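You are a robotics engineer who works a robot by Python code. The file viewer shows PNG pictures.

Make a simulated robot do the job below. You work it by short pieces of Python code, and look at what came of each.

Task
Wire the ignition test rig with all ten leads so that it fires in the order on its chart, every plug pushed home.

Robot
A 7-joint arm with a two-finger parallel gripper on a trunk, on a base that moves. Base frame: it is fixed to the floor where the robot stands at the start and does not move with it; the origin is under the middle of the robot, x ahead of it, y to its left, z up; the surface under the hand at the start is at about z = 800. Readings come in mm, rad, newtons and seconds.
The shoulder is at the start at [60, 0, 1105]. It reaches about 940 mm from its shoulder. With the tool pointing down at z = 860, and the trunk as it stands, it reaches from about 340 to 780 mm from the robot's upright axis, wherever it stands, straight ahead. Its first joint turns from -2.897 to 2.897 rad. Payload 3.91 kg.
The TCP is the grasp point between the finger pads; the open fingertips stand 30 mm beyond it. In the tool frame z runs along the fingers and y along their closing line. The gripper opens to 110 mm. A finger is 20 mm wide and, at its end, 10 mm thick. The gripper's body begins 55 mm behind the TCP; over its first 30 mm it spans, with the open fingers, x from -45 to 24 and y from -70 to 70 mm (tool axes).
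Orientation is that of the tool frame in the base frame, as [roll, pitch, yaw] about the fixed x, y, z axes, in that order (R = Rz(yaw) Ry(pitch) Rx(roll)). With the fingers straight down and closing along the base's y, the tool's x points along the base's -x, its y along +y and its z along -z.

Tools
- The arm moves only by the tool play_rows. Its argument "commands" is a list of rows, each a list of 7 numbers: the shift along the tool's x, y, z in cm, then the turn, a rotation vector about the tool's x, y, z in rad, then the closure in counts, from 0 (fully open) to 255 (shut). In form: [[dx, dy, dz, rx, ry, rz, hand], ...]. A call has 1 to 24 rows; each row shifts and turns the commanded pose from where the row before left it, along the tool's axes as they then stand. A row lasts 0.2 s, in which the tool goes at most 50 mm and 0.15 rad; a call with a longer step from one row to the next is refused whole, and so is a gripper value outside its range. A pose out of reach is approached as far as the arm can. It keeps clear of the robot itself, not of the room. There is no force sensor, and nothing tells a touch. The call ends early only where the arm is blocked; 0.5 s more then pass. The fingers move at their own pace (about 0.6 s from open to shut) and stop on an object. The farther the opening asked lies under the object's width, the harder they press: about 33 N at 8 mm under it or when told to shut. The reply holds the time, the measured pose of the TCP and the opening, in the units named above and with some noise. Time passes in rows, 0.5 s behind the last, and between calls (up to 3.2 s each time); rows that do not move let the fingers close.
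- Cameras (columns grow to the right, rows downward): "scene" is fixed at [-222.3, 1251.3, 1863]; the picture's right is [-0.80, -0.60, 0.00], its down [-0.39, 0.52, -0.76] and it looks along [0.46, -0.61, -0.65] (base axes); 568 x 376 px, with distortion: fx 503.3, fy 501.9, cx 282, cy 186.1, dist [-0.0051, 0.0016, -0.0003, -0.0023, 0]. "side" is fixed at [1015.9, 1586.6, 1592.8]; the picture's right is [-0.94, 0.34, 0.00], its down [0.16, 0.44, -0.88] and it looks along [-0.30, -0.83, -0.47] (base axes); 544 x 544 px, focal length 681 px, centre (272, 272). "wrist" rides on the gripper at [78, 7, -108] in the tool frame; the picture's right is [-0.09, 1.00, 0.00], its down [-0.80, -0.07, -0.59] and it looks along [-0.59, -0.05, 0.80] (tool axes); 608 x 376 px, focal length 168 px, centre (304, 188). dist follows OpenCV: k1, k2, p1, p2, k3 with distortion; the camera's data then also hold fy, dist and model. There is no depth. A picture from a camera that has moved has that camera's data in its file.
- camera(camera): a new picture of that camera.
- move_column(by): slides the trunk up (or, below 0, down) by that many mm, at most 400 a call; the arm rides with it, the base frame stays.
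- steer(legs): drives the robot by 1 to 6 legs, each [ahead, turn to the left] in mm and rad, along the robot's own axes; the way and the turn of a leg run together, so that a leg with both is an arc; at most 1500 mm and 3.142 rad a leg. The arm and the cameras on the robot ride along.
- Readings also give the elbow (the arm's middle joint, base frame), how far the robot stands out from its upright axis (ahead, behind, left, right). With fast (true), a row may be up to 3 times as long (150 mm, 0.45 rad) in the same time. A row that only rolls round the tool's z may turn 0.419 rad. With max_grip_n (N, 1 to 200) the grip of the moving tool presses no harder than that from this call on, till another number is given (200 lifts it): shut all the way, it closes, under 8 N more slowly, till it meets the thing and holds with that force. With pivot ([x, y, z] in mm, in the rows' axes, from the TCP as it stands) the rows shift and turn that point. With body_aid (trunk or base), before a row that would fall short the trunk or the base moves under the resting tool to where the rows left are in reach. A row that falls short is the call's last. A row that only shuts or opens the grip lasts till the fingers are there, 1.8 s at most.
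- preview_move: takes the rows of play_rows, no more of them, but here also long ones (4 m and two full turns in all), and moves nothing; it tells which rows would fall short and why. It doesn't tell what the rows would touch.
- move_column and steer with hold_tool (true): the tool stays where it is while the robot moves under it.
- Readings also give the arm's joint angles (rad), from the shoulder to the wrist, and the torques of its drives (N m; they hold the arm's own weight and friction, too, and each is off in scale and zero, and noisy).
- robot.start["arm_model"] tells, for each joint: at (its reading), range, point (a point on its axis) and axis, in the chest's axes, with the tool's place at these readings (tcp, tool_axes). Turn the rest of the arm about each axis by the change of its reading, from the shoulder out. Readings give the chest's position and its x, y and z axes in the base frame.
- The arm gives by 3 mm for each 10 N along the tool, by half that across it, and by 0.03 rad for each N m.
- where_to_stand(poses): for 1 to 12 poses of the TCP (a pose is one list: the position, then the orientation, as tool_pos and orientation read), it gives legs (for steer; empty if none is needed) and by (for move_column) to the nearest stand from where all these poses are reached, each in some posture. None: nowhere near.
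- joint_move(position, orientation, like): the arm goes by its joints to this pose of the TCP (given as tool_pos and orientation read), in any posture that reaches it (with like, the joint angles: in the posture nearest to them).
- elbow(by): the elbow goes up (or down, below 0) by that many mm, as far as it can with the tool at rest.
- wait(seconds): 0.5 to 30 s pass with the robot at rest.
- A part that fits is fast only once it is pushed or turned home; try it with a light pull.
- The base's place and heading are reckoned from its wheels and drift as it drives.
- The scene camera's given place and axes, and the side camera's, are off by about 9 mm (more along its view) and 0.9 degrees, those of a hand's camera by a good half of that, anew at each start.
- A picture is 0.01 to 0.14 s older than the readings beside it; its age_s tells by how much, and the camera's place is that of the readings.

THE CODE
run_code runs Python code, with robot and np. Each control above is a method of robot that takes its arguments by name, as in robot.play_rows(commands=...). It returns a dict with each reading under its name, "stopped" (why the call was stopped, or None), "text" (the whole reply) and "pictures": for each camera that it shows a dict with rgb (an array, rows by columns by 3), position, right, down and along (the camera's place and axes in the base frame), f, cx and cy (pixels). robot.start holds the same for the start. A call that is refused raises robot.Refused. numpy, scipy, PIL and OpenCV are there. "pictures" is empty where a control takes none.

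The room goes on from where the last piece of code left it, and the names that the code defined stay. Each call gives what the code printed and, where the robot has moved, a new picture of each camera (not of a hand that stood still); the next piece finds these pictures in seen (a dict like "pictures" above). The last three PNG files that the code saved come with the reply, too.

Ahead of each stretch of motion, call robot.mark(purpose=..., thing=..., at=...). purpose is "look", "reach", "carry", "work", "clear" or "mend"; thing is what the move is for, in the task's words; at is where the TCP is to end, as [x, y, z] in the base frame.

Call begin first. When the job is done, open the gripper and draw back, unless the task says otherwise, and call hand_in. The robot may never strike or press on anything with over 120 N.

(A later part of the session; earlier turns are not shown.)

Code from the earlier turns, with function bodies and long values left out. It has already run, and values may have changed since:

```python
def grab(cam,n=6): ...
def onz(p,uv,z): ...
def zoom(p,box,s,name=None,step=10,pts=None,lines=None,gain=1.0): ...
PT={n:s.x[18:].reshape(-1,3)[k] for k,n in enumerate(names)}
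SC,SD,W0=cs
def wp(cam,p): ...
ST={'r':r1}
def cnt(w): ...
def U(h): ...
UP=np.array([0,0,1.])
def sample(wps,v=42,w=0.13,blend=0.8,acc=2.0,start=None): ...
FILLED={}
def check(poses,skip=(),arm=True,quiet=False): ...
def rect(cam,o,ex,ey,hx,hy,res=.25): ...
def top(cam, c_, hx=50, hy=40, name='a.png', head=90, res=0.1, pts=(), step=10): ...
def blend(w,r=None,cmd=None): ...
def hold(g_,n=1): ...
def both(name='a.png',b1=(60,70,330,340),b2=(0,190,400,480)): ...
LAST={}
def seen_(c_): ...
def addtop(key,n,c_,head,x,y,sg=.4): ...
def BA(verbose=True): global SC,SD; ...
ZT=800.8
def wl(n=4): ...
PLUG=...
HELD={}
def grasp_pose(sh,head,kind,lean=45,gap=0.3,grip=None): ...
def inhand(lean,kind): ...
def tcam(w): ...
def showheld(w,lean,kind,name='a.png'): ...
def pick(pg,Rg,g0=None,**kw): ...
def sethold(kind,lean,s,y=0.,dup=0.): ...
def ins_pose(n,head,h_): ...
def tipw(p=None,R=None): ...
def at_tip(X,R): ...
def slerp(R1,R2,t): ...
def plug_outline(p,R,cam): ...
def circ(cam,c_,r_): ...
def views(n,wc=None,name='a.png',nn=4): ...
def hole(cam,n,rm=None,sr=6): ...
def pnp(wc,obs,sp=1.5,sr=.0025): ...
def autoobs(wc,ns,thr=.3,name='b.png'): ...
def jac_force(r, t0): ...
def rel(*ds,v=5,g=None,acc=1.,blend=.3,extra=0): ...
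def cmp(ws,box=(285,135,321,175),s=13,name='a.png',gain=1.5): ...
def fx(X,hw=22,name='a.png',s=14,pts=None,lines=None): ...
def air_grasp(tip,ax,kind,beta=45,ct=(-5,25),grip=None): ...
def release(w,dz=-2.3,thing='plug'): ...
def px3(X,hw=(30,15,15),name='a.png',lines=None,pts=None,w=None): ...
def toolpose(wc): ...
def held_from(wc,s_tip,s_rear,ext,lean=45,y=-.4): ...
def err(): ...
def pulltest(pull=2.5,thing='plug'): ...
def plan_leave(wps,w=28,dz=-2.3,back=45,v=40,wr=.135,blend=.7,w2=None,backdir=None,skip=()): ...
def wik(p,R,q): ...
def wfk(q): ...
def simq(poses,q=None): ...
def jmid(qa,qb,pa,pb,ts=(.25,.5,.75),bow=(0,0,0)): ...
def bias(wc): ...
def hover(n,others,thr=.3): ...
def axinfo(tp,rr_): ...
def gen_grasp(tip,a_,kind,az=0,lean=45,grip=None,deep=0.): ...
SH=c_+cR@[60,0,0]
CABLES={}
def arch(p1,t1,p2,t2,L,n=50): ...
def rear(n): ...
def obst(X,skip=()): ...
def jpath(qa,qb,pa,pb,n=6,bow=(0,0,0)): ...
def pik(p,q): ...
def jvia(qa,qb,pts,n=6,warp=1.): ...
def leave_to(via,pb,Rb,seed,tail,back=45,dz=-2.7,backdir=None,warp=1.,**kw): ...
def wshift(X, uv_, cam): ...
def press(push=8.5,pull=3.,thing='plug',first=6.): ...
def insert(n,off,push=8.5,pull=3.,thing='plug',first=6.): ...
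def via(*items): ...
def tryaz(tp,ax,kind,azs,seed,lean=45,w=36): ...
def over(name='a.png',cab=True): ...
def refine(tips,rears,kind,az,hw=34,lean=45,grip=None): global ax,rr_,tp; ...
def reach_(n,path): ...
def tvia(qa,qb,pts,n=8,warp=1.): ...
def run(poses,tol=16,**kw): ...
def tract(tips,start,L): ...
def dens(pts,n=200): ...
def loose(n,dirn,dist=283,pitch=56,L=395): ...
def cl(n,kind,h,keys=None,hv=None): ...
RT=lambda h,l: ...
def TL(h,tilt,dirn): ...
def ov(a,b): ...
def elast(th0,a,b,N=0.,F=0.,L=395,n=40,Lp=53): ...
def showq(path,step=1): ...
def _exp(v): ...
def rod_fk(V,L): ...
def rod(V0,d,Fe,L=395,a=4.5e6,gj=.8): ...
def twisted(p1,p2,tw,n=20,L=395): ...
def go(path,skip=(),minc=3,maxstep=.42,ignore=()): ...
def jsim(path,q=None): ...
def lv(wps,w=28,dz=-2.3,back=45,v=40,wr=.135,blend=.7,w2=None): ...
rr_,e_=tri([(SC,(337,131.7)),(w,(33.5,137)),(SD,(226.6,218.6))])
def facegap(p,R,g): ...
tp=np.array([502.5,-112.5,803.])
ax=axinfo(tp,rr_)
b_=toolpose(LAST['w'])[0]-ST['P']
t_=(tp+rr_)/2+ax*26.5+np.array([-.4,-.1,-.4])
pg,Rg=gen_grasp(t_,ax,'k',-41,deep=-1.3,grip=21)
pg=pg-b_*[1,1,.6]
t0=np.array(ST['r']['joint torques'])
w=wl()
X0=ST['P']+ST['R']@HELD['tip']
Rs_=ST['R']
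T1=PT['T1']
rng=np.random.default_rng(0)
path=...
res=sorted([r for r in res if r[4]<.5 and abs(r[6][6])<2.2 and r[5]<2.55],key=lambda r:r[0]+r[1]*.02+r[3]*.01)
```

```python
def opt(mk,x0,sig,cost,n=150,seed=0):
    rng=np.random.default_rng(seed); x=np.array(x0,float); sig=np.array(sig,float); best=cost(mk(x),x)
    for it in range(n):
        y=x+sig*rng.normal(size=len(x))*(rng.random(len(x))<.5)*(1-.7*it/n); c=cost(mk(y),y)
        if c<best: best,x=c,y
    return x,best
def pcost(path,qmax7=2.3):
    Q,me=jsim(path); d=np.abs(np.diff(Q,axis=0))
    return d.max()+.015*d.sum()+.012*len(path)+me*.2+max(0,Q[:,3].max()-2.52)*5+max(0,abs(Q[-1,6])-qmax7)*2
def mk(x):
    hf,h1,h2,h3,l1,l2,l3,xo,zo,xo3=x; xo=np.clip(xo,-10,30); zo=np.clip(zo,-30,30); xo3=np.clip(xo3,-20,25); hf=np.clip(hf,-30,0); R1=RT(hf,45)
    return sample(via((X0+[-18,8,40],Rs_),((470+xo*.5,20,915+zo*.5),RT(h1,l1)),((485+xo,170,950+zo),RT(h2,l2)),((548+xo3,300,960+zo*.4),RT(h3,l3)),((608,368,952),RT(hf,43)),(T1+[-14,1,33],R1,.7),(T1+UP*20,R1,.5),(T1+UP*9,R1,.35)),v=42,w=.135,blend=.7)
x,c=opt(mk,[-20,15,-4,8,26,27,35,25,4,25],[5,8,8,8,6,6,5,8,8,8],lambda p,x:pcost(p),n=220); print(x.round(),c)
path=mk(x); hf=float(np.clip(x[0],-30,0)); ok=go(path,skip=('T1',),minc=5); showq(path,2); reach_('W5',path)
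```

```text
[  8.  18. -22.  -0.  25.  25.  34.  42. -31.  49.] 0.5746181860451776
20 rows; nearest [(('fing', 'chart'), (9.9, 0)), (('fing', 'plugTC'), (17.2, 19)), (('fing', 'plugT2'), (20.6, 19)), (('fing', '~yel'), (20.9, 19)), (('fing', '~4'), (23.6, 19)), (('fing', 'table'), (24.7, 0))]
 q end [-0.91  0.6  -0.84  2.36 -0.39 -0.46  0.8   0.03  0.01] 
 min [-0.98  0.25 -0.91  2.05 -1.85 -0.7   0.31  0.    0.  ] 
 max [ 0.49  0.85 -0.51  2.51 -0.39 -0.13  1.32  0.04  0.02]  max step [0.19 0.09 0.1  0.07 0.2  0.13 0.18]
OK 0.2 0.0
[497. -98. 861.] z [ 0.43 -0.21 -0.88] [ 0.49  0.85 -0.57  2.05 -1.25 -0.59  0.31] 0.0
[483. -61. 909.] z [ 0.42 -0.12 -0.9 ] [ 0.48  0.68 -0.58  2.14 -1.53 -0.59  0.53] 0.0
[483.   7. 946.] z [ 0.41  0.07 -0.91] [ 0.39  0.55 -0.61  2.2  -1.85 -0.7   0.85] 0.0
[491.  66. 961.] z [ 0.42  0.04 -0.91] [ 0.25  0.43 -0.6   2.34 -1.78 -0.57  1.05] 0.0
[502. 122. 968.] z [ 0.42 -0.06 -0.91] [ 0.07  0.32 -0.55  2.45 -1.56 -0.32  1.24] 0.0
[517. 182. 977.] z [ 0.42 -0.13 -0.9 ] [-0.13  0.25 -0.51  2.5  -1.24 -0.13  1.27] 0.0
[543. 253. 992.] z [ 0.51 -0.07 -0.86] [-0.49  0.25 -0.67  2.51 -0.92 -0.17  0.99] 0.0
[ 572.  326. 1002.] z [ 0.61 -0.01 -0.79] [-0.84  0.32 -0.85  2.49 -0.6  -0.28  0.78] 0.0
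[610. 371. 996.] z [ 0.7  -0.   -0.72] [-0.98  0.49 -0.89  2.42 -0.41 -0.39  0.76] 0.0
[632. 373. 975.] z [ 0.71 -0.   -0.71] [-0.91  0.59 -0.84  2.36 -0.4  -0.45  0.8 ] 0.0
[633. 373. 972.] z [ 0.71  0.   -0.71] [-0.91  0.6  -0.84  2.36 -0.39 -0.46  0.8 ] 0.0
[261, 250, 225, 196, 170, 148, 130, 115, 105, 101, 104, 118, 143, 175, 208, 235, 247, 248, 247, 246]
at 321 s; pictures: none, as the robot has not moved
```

```python
def ends(path,n): return min(np.linalg.norm(p+R@(HELD['tip']-HELD['ax']*(PLUG[HELD['kind']]['pin']+PLUG[HELD['kind']]['body']))-rear(n)) for p,R,_ in path)
def mk(x):
    hf,h1,h2,h3,l1,l2,l3,xo,zo,xo3,yo=x; xo=np.clip(xo,-40,30); zo=np.clip(zo,-40,40); xo3=np.clip(xo3,-20,25); hf=np.clip(hf,-30,0); R1=RT(hf,45)
    return sample(via((X0+[-18,8,40],Rs_),((465+xo*.7,20,915+zo*.5),RT(h1,l1)),((485+xo,170+np.clip(yo,-30,40),950+zo),RT(h2,l2)),((548+xo3,300,960+zo*.4),RT(h3,l3)),((608,368,952),RT(hf,43)),(T1+[-14,1,33],R1,.7),(T1+UP*20,R1,.5),(T1+UP*9,R1,.35)),v=42,w=.135,blend=.7)
x,c=opt(mk,[-2,15,-20,-3,20,18,32,10,-25,25,0],[4,8,8,8,6,6,5,8,8,6,10],lambda p,x:pcost(p)+max(0,135-ends(p,'W5'))*.015,n=260); print(x.round(),c)
path=mk(x); hf=float(np.clip(x[0],-30,0)); ok=go(path,skip=('T1',),minc=5); showq(path,2); reach_('W5',path)
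```

```text
[  4.  17.  32.  38.  23.  24.  43. -22. -33.  28. -41.] 0.7305940054632744
22 rows; nearest [(('fing', 'chart'), (10.2, 0)), (('fing', 'plugTC'), (17.2, 21)), (('fing', 'plugT2'), (20.6, 21)), (('fing', '~yel'), (20.9, 21)), (('fing', '~4'), (23.6, 21)), (('fing', 'table'), (24.6, 0))]
 q end [-0.55  0.47 -0.41  2.36  0.04 -0.42  0.24  0.03  0.01] 
 min [-0.6   0.26 -0.64  2.05 -1.97 -0.71  0.19  0.    0.  ] 
 max [ 0.49  0.85 -0.28  2.52  0.06 -0.36  0.83  0.06  0.01]  max step [0.17 0.09 0.08 0.06 0.34 0.08 0.16]
OK 0.34 0.1
[497. -98. 861.] z [ 0.43 -0.21 -0.88] [ 0.49  0.85 -0.57  2.05 -1.24 -0.59  0.31] 0.0
[473. -62. 908.] z [ 0.42 -0.13 -0.9 ] [ 0.48  0.68 -0.59  2.15 -1.52 -0.59  0.5 ] 0.0
[454.   5. 944.] z [ 0.39  0.06 -0.92] [ 0.41  0.53 -0.64  2.25 -1.86 -0.69  0.79] 0.0
[455.  81. 963.] z [ 0.37  0.17 -0.91] [ 0.3   0.4  -0.63  2.37 -1.96 -0.69  0.83] 0.0
[473. 156. 975.] z [ 0.38  0.24 -0.89] [ 0.19  0.31 -0.55  2.45 -1.92 -0.65  0.82] 0.0
[515. 223. 987.] z [ 0.47  0.33 -0.82] [ 0.12  0.29 -0.43  2.47 -1.69 -0.66  0.73] 0.0
[553. 283. 997.] z [ 0.55  0.38 -0.75] [ 0.04  0.29 -0.33  2.47 -1.4  -0.66  0.62] 0.0
[ 569.  320. 1000.] z [ 0.63  0.26 -0.73] [-0.12  0.27 -0.28  2.51 -0.93 -0.51  0.51] 0.0
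[ 582.  351. 1002.] z [ 0.68  0.1  -0.73] [-0.41  0.27 -0.36  2.5  -0.28 -0.39  0.28] 0.1
[610. 371. 996.] z [ 0.7   0.   -0.72] [-0.6   0.36 -0.46  2.42  0.06 -0.36  0.19] 0.0
[632. 373. 975.] z [ 0.71  0.   -0.71] [-0.56  0.46 -0.42  2.36  0.04 -0.41  0.23] 0.0
[633. 373. 972.] z [ 0.71  0.   -0.71] [-0.55  0.47 -0.41  2.36  0.04 -0.42  0.24] 0.0
[261, 251, 231, 209, 191, 173, 156, 146, 139, 138, 146, 164, 184, 199, 211, 222, 234, 243, 248, 248, 247, 246]
at 321 s; pictures: none, as the robot has not moved
```

```python
for tw in (326,-326):
    P=twisted(rear('W5'),rear('T1'),tw); print(tw,P[::2].round().tolist())
```

```text
326 [[619.0, 136.0, 921.0], [621.0, 141.0, 963.0], [627.0, 156.0, 1000.0], [635.0, 182.0, 1032.0], [643.0, 215.0, 1055.0], [648.0, 255.0, 1066.0], [652.0, 296.0, 1061.0], [653.0, 333.0, 1042.0], [654.0, 359.0, 1010.0], [654.0, 372.0, 970.0]]
-326 [[619.0, 136.0, 921.0], [618.0, 141.0, 963.0], [616.0, 158.0, 1000.0], [617.0, 184.0, 1032.0], [619.0, 219.0, 1055.0], [626.0, 259.0, 1066.0], [634.0, 299.0, 1061.0], [644.0, 334.0, 1042.0], [652.0, 359.0, 1010.0], [655.0, 372.0, 970.0]]
at 321 s; pictures: none, as the robot has not moved
```

```python
p1,R1=ins_pose('T1',hf,9)
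robot.mark(purpose="carry",thing="black plug of lead 5 to the 2nd tower",at=[round(x_) for x_ in p1])
if ok:
    run(path+path[-1:]); off=hover('T1',['T0','T7']); over('c.png')
```

```text
t 325.9 cmd [632.72 373.37 971.65] err [ 1.38 -0.37 -2.55] [-0.06 -0.09  0.31] w 14.7 q [-0.581, 0.482, -0.45, 2.361, -0.005, -0.426, 0.29] chest z 1104.7 elbow [325.9, 405.1, 1426.5]
tip est [ 0.44 -0.03  7.83]
pnp shift [-0.39 -0.47 -1.28 -0.    0.03 -0.02] sd [1.19 0.47 0.78] res {'T1': (-0.1, -0.0), 'T0': (0.1, -0.0)}
tip off [ 0.01 -0.54  6.47] axis tilt [ 0.01 -0.04]
at 326 s; pictures: scene, wrist, side, a.png, b.png, c.png
```

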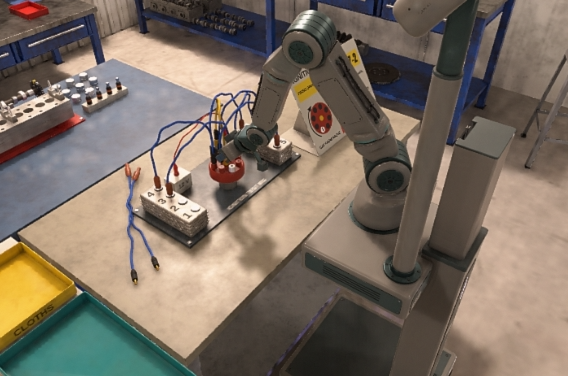

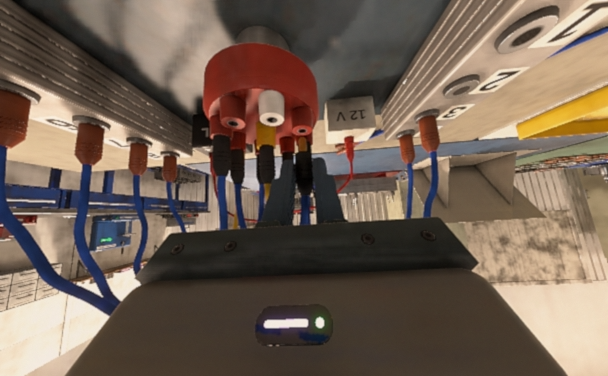

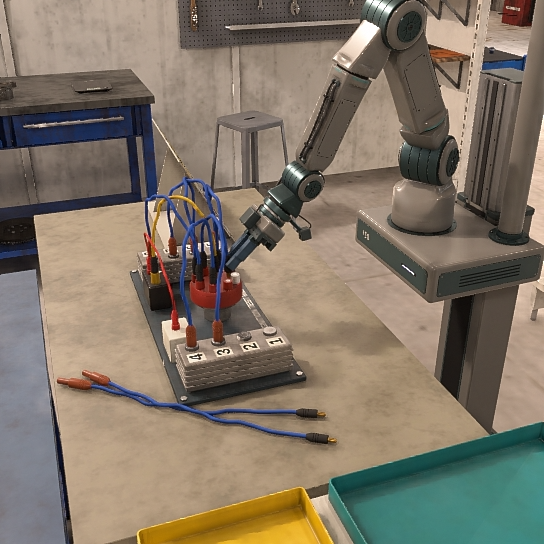

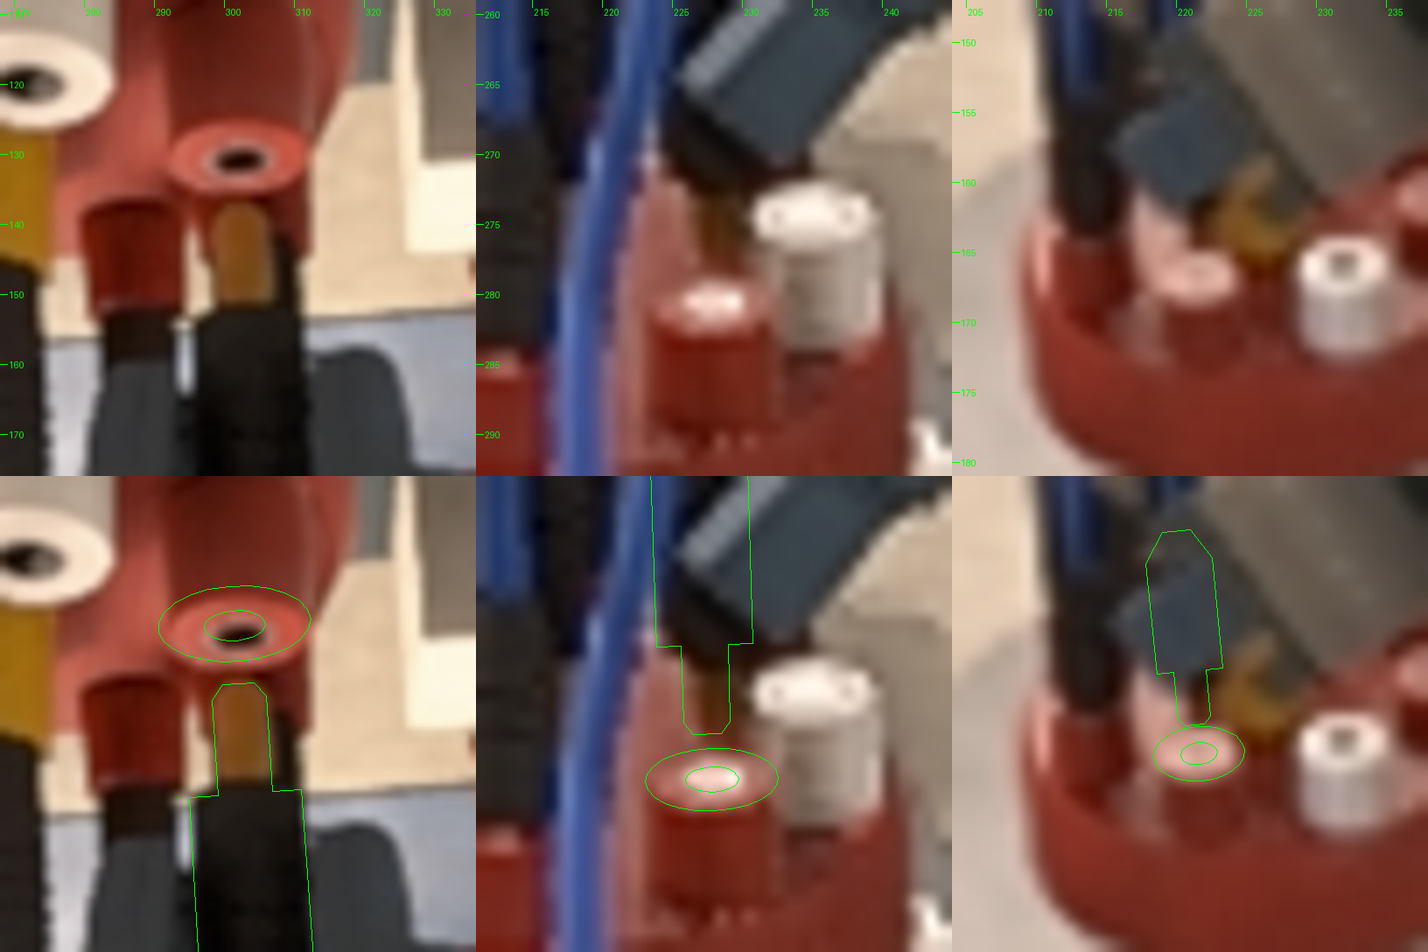

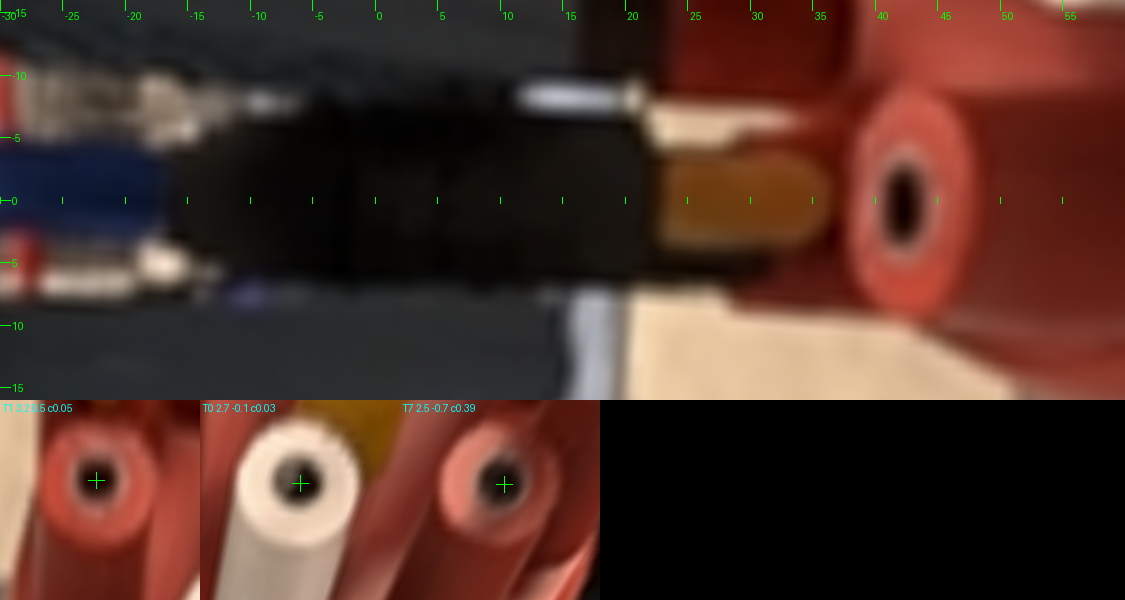

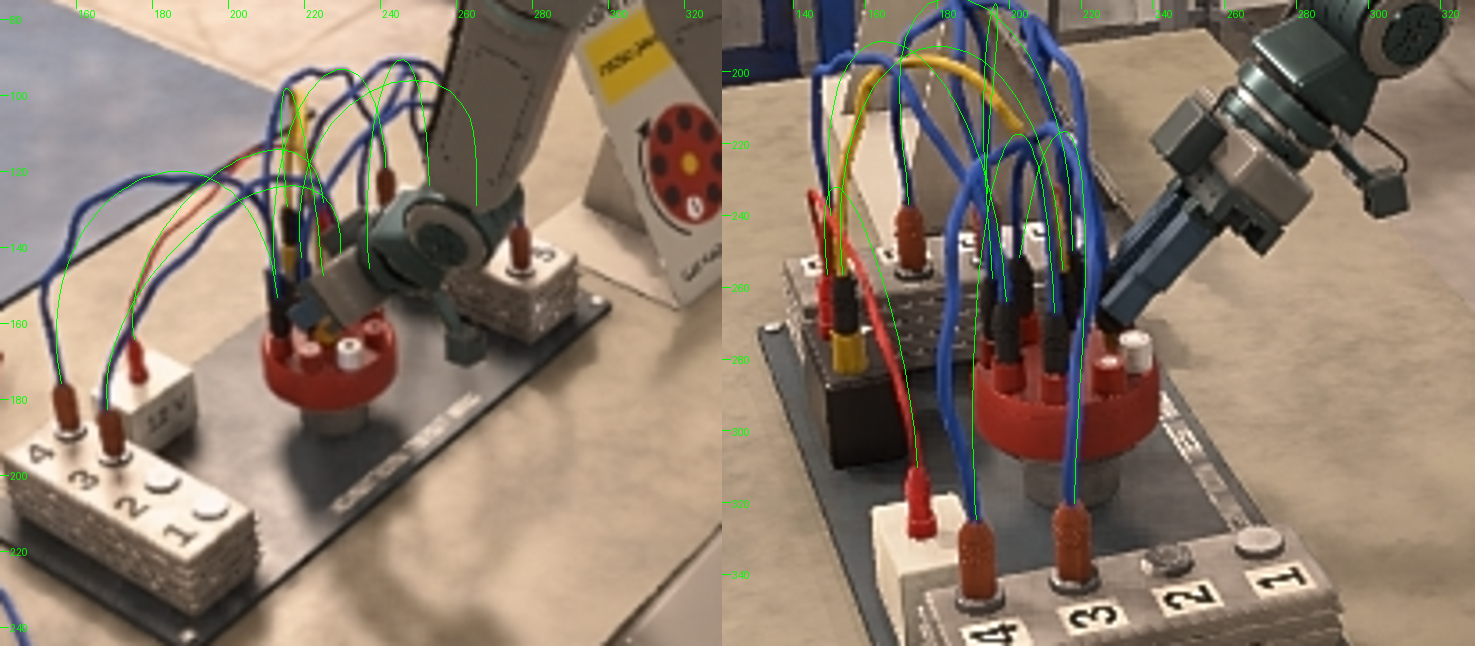

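```python
insert('T1',[-.6,-.45,6.2],push=9,pull=1.8,thing="black plug in the 2nd tower")
```

```text
t 327.2 cmd [633.32 373.82 959.45] err [-0.62 -0.02 -1.45] [-0.06 -0.38  0.31] w 14.7 q [-0.569, 0.517, -0.436, 2.363, -0.005, -0.468, 0.3] chest z 1104.7 elbow [337.8, 410.8, 1416.0]
entered: err change [-2.    0.35  1.1 ] force [ 5.62  1.4  -1.53]
t 328.7 cmd [635.57 373.82 941.45] err [-1.57 -0.52  4.85] [-0.06 -0.72  0.31] w 14.7 q [-0.562, 0.557, -0.424, 2.361, 0.0, -0.508, 0.307] chest z 1104.7 elbow [347.7, 413.7, 1406.5]
pressed: give 7.7 force [-1.62  1.09 15.78]
t 329.9 cmd [633.32 373.82 950.95] err [ 0.68 -0.62 -3.55] [-0.15  0.02  0.29] w 14.7 q [-0.564, 0.545, -0.426, 2.36, 0.0, -0.485, 0.304] chest z 1104.7 elbow [341.7, 414.8, 1410.4]
pull: hand rose 1.1 give -0.7 force [  6.45  -0.17 -10.07]
at 330 s; pictures: scene, wrist, side, a.png
```

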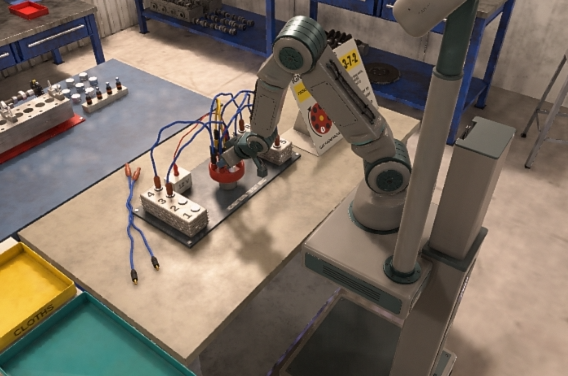

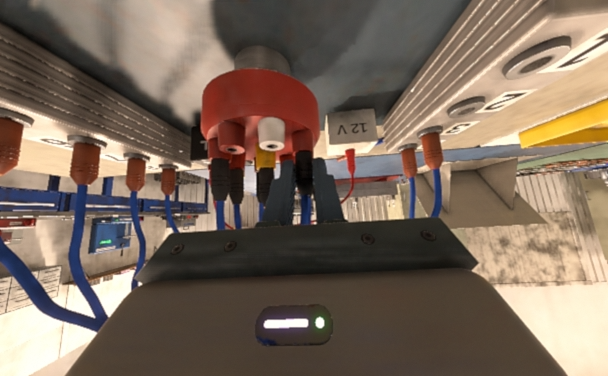

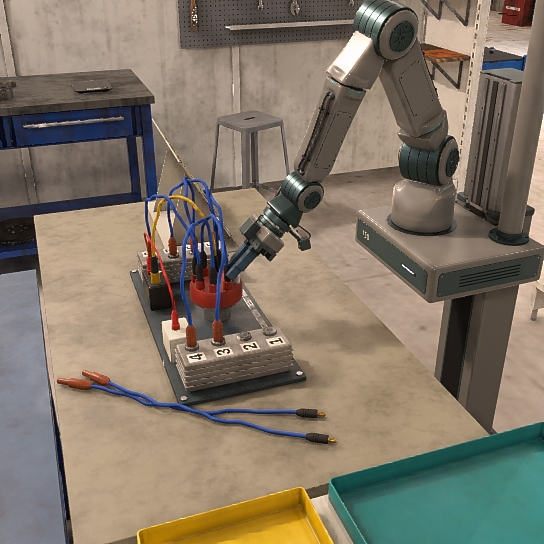

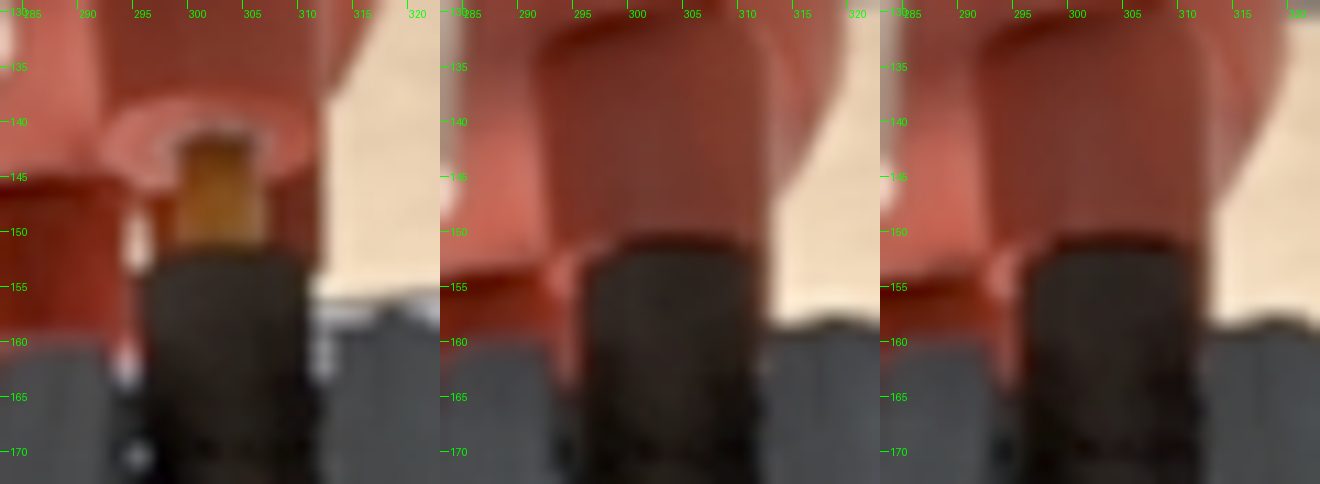

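```python
FILLED['T1']=(7.2,38); CABLES['5']=twisted(rear('W5'),rear('T1'),326)
zoom(grab('side',8),(50,360,250,440),7,'b.png',gain=1.1)
t3=fx(np.array([612,750,808.]),hw=28,s=12); over('c.png')
```

```text
at 330 s; pictures: b.png, a.png, c.png
```

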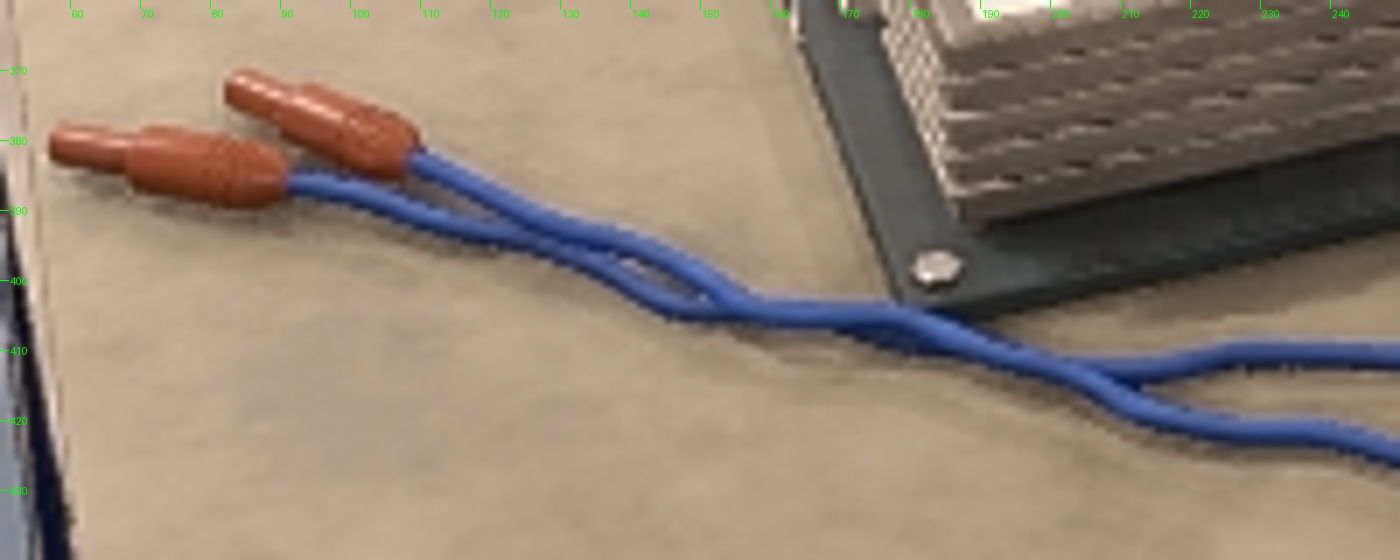

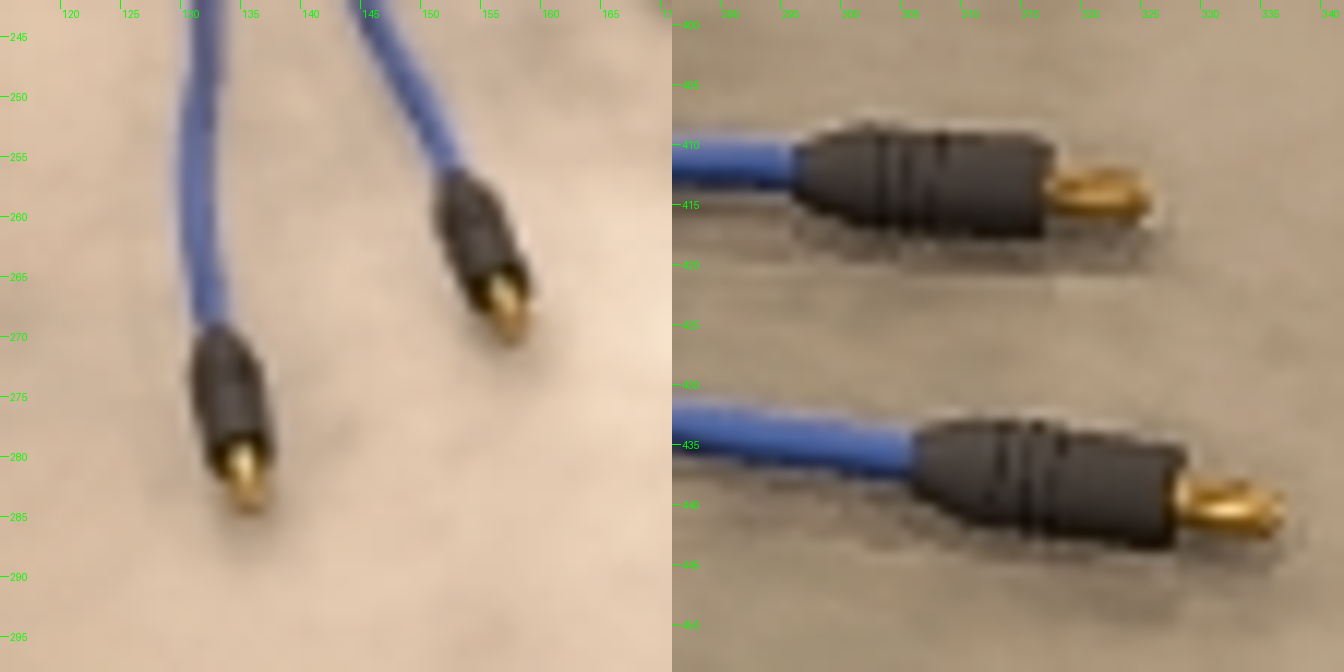

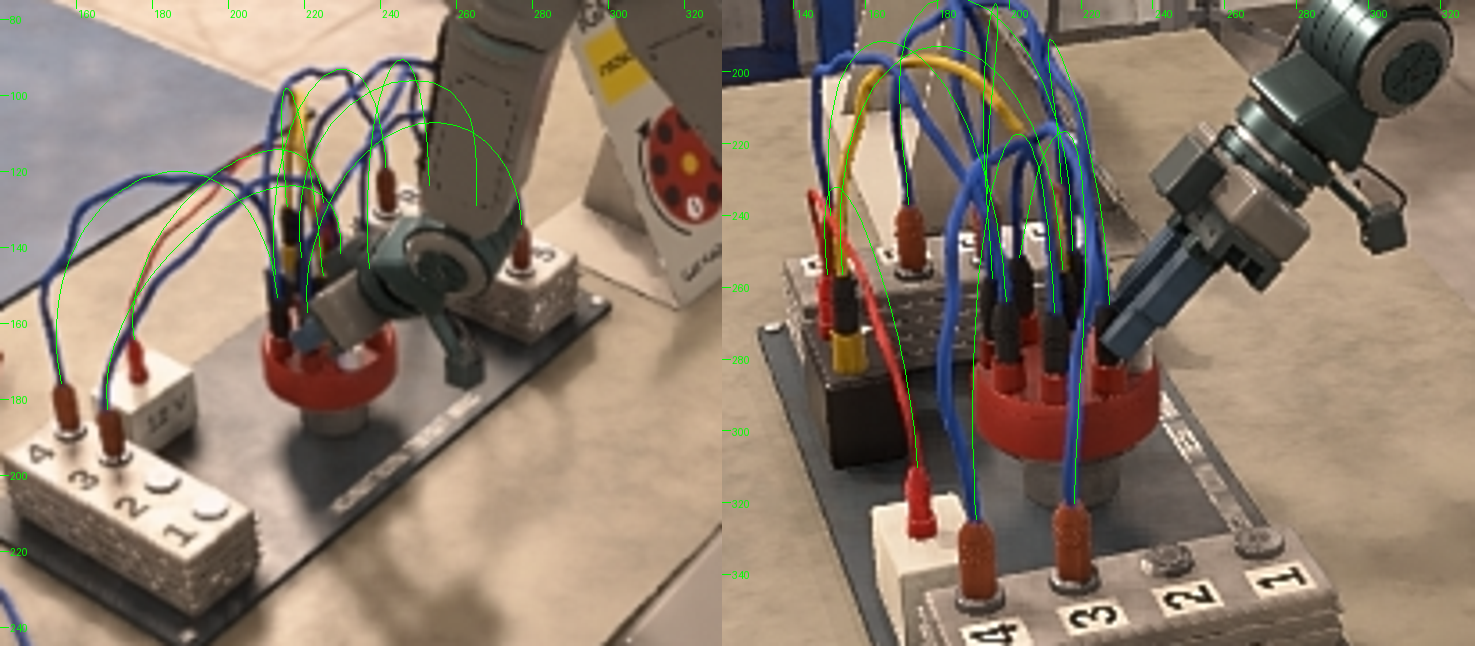

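```python
Gt=t3((247,510),(1282,512)); Gr=t3((215,325),(913,452)); aG=axinfo(Gt,Gr); Ft=t3((514,342),(1150,197)); Fr=t3((452,172),(795,163)); aF=axinfo(Ft,Fr)
CABLES['Fplug']=np.linspace(Fr,Ft,12)+[0,0,3]
cG=(Gt+Gr)/2+aG*(11.5-20)
for h in (136,140,144):
    pg,Rg=grasp_pose(cG[:2]+U(h)[:2]*20,h,'k',45,1.); print(h,np.linalg.norm(pg-Rg[:,2]*205-SH).round(),check([(pg,Rg,cnt(34))],arm=False,quiet=True)[:3])
hd=140; pg,Rg=grasp_pose(cG[:2]+U(hd)[:2]*20,hd,'k',45,1.); pre=pg-Rg[:,2]*10+UP*26; Rs_=ST['R']
def mk(x):
    h1,l1,h2,l2,x1,x2=x
    return lv([((np.clip(x1,520,580),470,1000),RT(h1,l1)),((np.clip(x2,540,600),620,960),RT(h2,l2)),(pre+[-10,-22,36],RT(hd-180+2,-38)),(pre,Rg,.5)],w=24,w2=34,dz=-2.2,wr=.14)
x,c=opt(mk,[-15,28,-30,-5,560,580],[8,6,8,6,10,10],lambda p,x:pcost(p),n=80); print(x.round(),c); path=mk(x); ok=go(path)
```

```text
[589.69 796.72 808.03] 0.2
[634.74 767.48 809.54] 0.5
len 53.7 head 147.0 pitch 1.6
[579.46 727.39 807.51] 0.3
[627.24 702.87 809.49] 0.4
len 53.7 head 152.8 pitch 2.1
136 705.0 [(('fing', 'table'), (1.0, 0)), (('fing', '~Fplug'), (24.0, 0)), (('body', 'table'), (36.4, 0))]
140 715.0 [(('fing', 'table'), (1.0, 0)), (('fing', '~Fplug'), (24.6, 0)), (('body', 'table'), (36.4, 0))]
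144 726.0 [(('fing', 'table'), (1.0, 0)), (('fing', '~Fplug'), (25.5, 0)), (('body', 'table'), (36.4, 0))]
[-14.   2. -20. -18. 595. 580.] 0.5687975608434823
20 rows; nearest [(('fing', 'plugT1'), (4.1, 0)), (('fing', '~5'), (9.0, 0)), (('fing', 'T0'), (13.6, 0)), (('fing', 'plugTC'), (14.7, 0)), (('fing', 'T1'), (15.1, 0)), (('fing', 'TC'), (22.2, 0))]
 q end [-0.58  1.38 -0.17  0.69  0.91  1.47  0.96  0.    0.  ] 
 min [-0.82  0.37 -0.58  0.69  0.01 -0.47  0.23  0.    0.  ] 
 max [-0.58  1.38 -0.17  2.42  0.91  1.47  0.96  0.03  0.01]  max step [0.07 0.11 0.04 0.16 0.08 0.21 0.1 ]
OK 0.21 0.0
at 330 s; pictures: none, as the robot has not moved
```

```python
if ok:
    release(24,dz=-2.2,thing="black plug in the 2nd tower")
    robot.mark(purpose="reach",thing="black plug of the lead for cylinder 2",at=[round(x_) for x_ in pg])
    run(path); wc=wl(); top(wc,np.r_[cG[:2],ZT+7.2],56,30,'a.png',hd,.1,step=5); print(bias(wc),toolpose(wc)[0]-ST['P']); over('b.png')
```

```text
t 330.8 cmd [633.32 373.82 948.75] err [-1.82  0.18 -3.35] [-0.27  0.08  0.17] w 23.5 q [-0.565, 0.55, -0.428, 2.36, 0.003, -0.485, 0.302] chest z 1105.4 elbow [344.5, 416.4, 1411.0]
t 335.2 cmd [635.59 763.84 863.16] err [-1.69 -1.14 -2.96] [-0.11 -0.09  0.23] w 33.6 q [-0.572, 1.375, -0.138, 0.707, 0.874, 1.457, 0.96] chest z 1105.6 elbow [464.3, 508.3, 1142.6]
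[-1.19 -0.76 -0.  ] [-1.19 -0.76 -1.53]
at 335 s; pictures: scene, wrist, side, a.png, b.png
```

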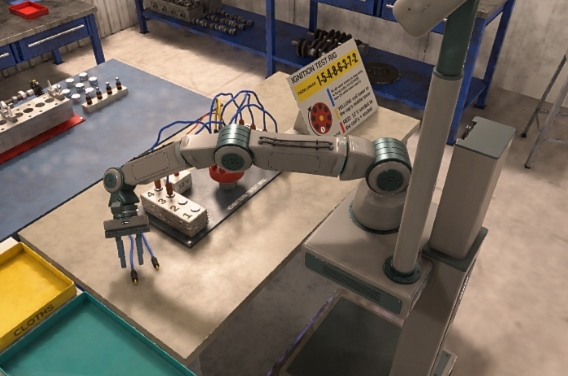

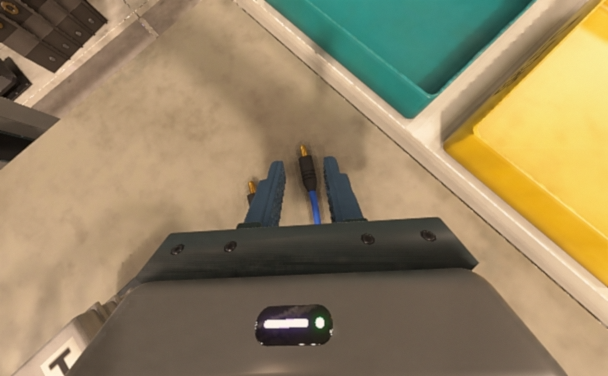

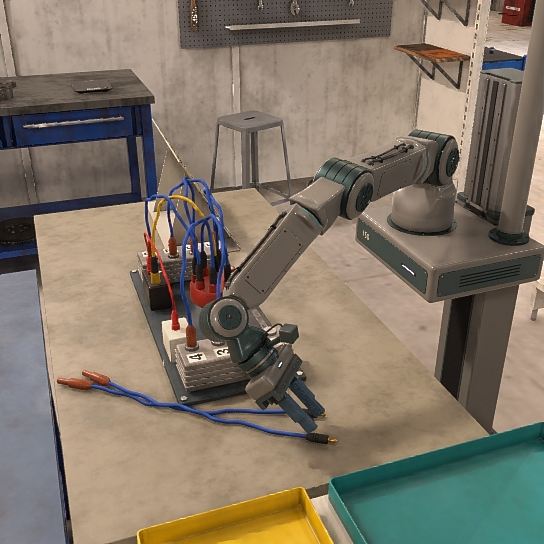

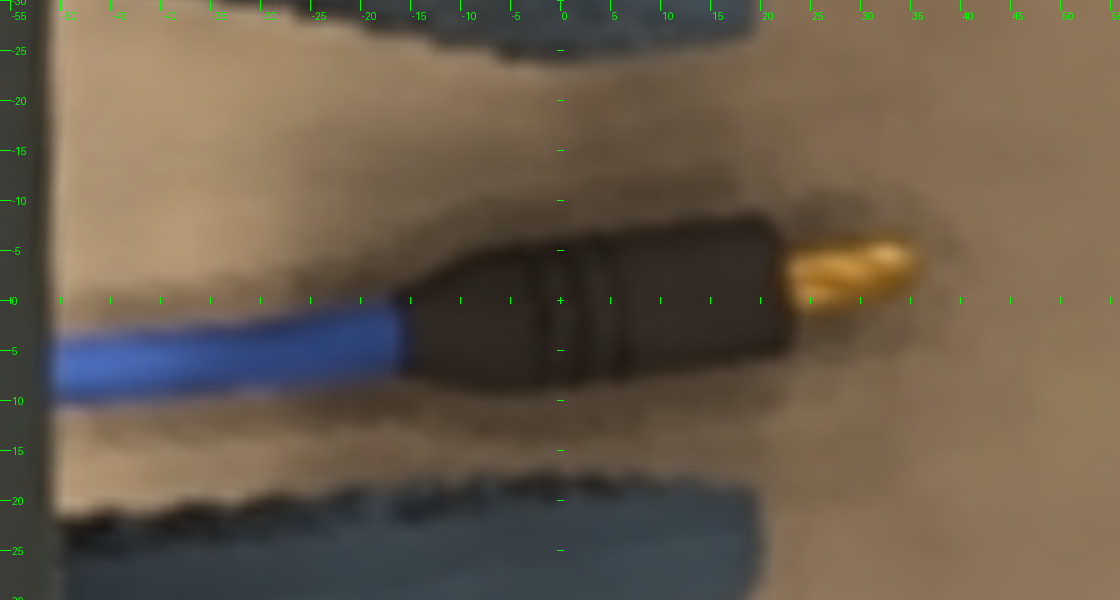

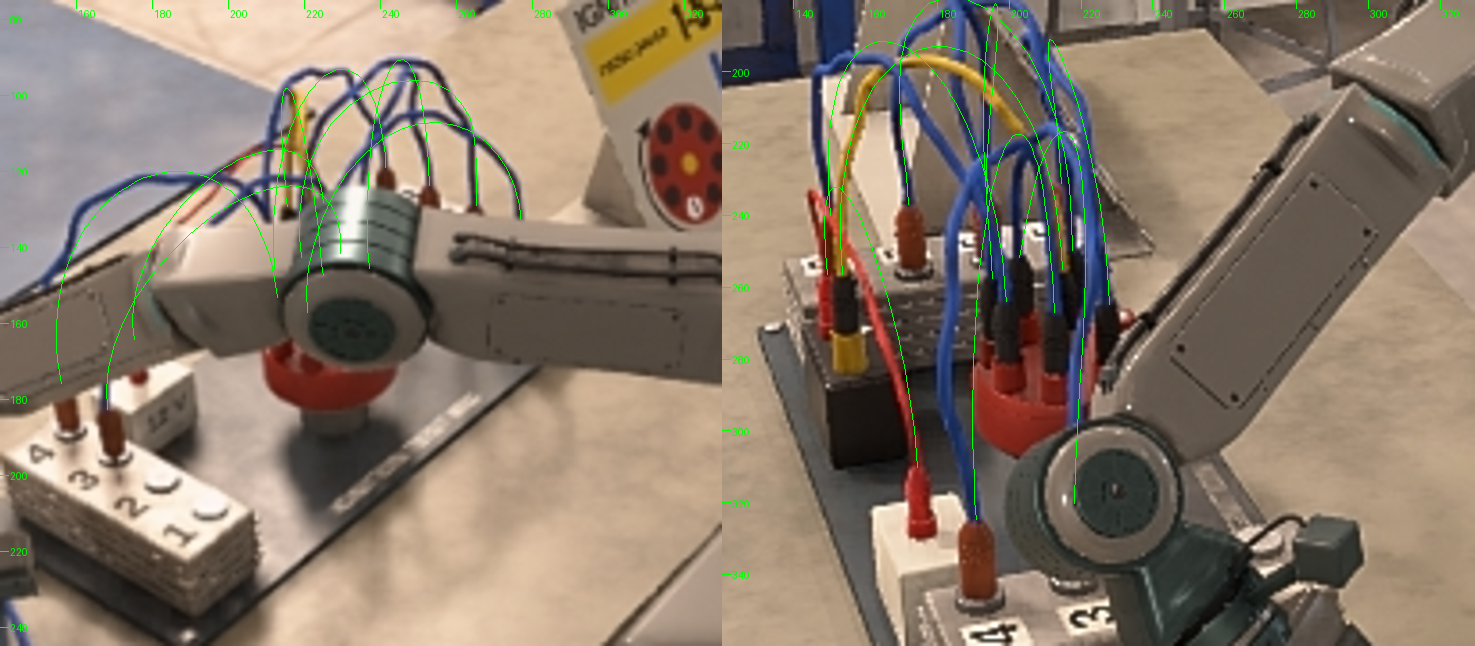

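```python
c2=cG[:2]+U(hd)[:2]*2.0+U(hd-90)[:2]*.9
pg,Rg=grasp_pose(c2+U(142)[:2]*20,142,'k',45,1.0); pg=pg-bias(wc); print(pg)
robot.mark(purpose="reach",thing="black plug of the lead for cylinder 2",at=[round(x_) for x_ in pg])
pick(pg,Rg); w=wl(); showheld(w,45,'k'); print(toolpose(w)[0]-ST['P'])
```

```text
[630.72 771.51 830.08]
[(('fing', 'table'), (1.0, 4)), (('fing', '~Fplug'), (27.4, 4)), (('body', 'table'), (36.4, 6))]
t 337.0 cmd [630.72 771.51 830.08] err [-0.72 -0.61 -1.78] [-0.14 -0.14 -0.05] w 13.7 q [-0.576, 1.477, -0.129, 0.581, 0.866, 1.473, 0.974] chest z 1105.6 elbow [461.7, 512.8, 1101.8]
torque change [-0.05  2.5  -0.43  1.13 -0.49  0.09  0.02]
[-0.8  -0.65 -1.11]
at 337 s; pictures: scene, wrist, side, a.png
```

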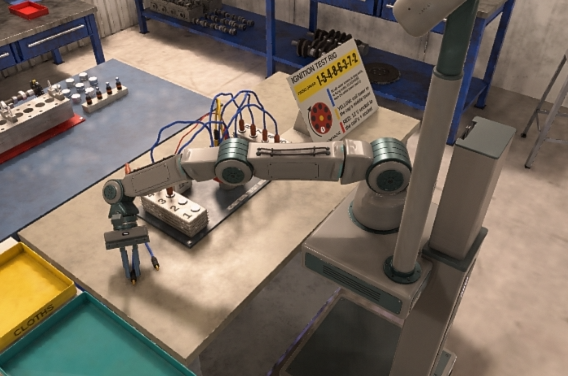

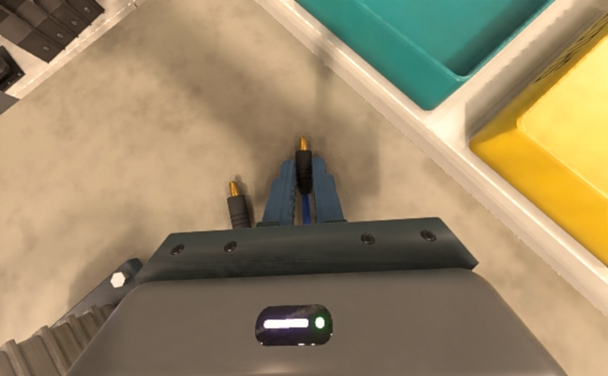

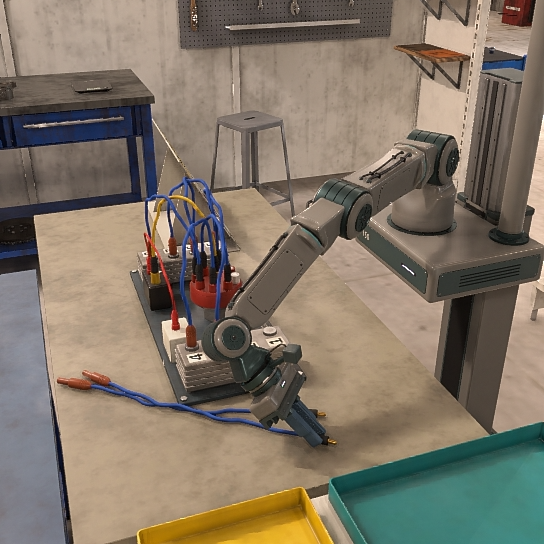

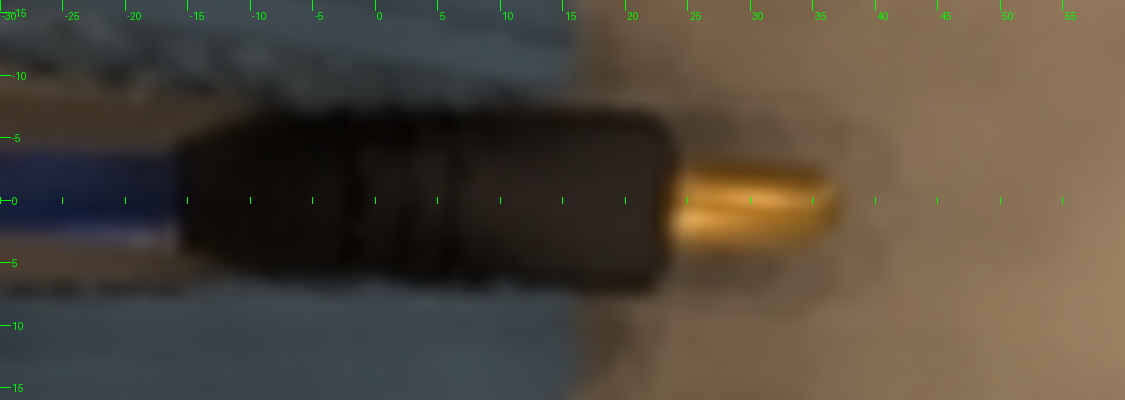

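```python
sethold('k',45,37.0,-.1); X0=ST['P']+ST['R']@HELD['tip']; Rs_=ST['R']; T7=PT['T7']
for h in (-25,-15,-5,5):
    p,R=ins_pose('T7',h,-15); print(h,[(k[0][0]+':'+k[1],v[0]) for k,v in check([(p,R,cnt(24))],skip=('T7',),arm=False,quiet=True)[:4]])
def tails(path,start):
    T=np.array([np.r_[p+R@HELD['tip'],np.degrees(np.arcsin(np.clip(-(R@HELD['ax'])[2],-1,1)))] for p,R,_ in path]); T=dens(T,300)
    L=np.interp(T[:,3],[0,45,90],[490,420,340]); return tract(T[:,:2],start,L)
Gtail=onz(SD,(83,373),ZT+9); Ftail=onz(SD,(58,380.5),ZT+9); print(Gtail,Ftail)
pa=sample(via((X0+[-14,14,34],RT(-38,-40)),((490,868,880),RT(-33,-18)),((360,850,915),RT(-28,15)),((225,735,945),RT(-30,44))),v=46,w=.14,blend=.8)
go(pa); E=tails(pa,Gtail); print(E[::15].round().tolist(),E[-1])
```

```text
-25 [('f:T0', 7.9), ('f:plugTC', 15.5), ('f:plugT6', 15.8), ('f:TC', 20.1)]
-15 [('f:T0', 7.9), ('f:plugT6', 13.4), ('f:plugTC', 18.9), ('f:~7', 21.6)]
-5 [('f:T0', 8.0), ('f:plugT6', 10.3), ('f:~7', 19.3), ('f:T6', 21.6)]
5 [('f:plugT6', 6.5), ('f:T0', 9.2), ('f:~7', 16.7), ('f:T6', 18.8)]
[974.15 458.94 809.8 ] [1021.46  467.78  809.8 ]
15 rows; nearest [(('fing', 'table'), (8.8, 0)), (('fing', '~Fplug'), (41.4, 0)), (('fing', 'tray'), (44.6, 3)), (('body', 'table'), (46.1, 0)), (('body', '~Fplug'), (46.4, 0)), (('arm', '~3'), (80.6, 0))]
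 q end [-2.3   0.88 -0.92  1.77 -0.02  1.13  2.03  0.    0.  ] 
 min [-2.3   0.85 -0.92  0.64 -0.02  0.97  0.97  0.    0.  ] 
 max [-0.6   1.43 -0.14  1.77  0.86  1.45  2.03  0.06  0.01]  max step [0.15 0.11 0.08 0.14 0.09 0.09 0.12]
OK 0.15 0.1
[[949.0, 481.0], [934.0, 495.0], [915.0, 511.0], [896.0, 528.0], [875.0, 546.0], [854.0, 564.0], [834.0, 581.0], [813.0, 597.0], [794.0, 611.0], [774.0, 625.0], [752.0, 639.0], [731.0, 651.0], [712.0, 662.0], [694.0, 670.0], [678.0, 677.0], [661.0, 684.0], [643.0, 689.0], [625.0, 694.0], [605.0, 698.0], [585.0, 701.0]] [565.32 703.45]
at 337 s; pictures: none, as the robot has not moved
```

```python
print(ST['P'],ST['r']['joint angles'],HELD, X0, T7, Gtail, Ft, Fr, Ftail)
seen_('scene'); seen_('side')
A=zoom(wp(SC,LAST['scene']),(0,0,568,376),2.4,step=50); A.save('a.png')
B=zoom(wp(SD,LAST['side']),(0,100,544,544),2.4,step=50); B.save('b.png')
w=wl(); zoom(w,(0,0,608,376),2.2,'c.png',step=50)
```

```text
[630.72 771.51 830.08] [-0.576, 1.477, -0.129, 0.581, 0.866, 1.473, 0.974] {'kind': 'k', 'lean': 45, 'ax': array([0.71, 0.  , 0.71]), 'up': array([ 0.71,  0.  , -0.71]), 'tip': array([21.25, -0.1 , 51.07]), 's': 37.0, 'y': -0.1} [590.36 802.91 809.  ] [632.3  318.38 912.2 ] [974.15 458.94 809.8 ] [579.46 727.39 807.51] [627.24 702.87 809.49] [1021.46  467.78  809.8 ]
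at 337 s; pictures: a.png, b.png, c.png
```

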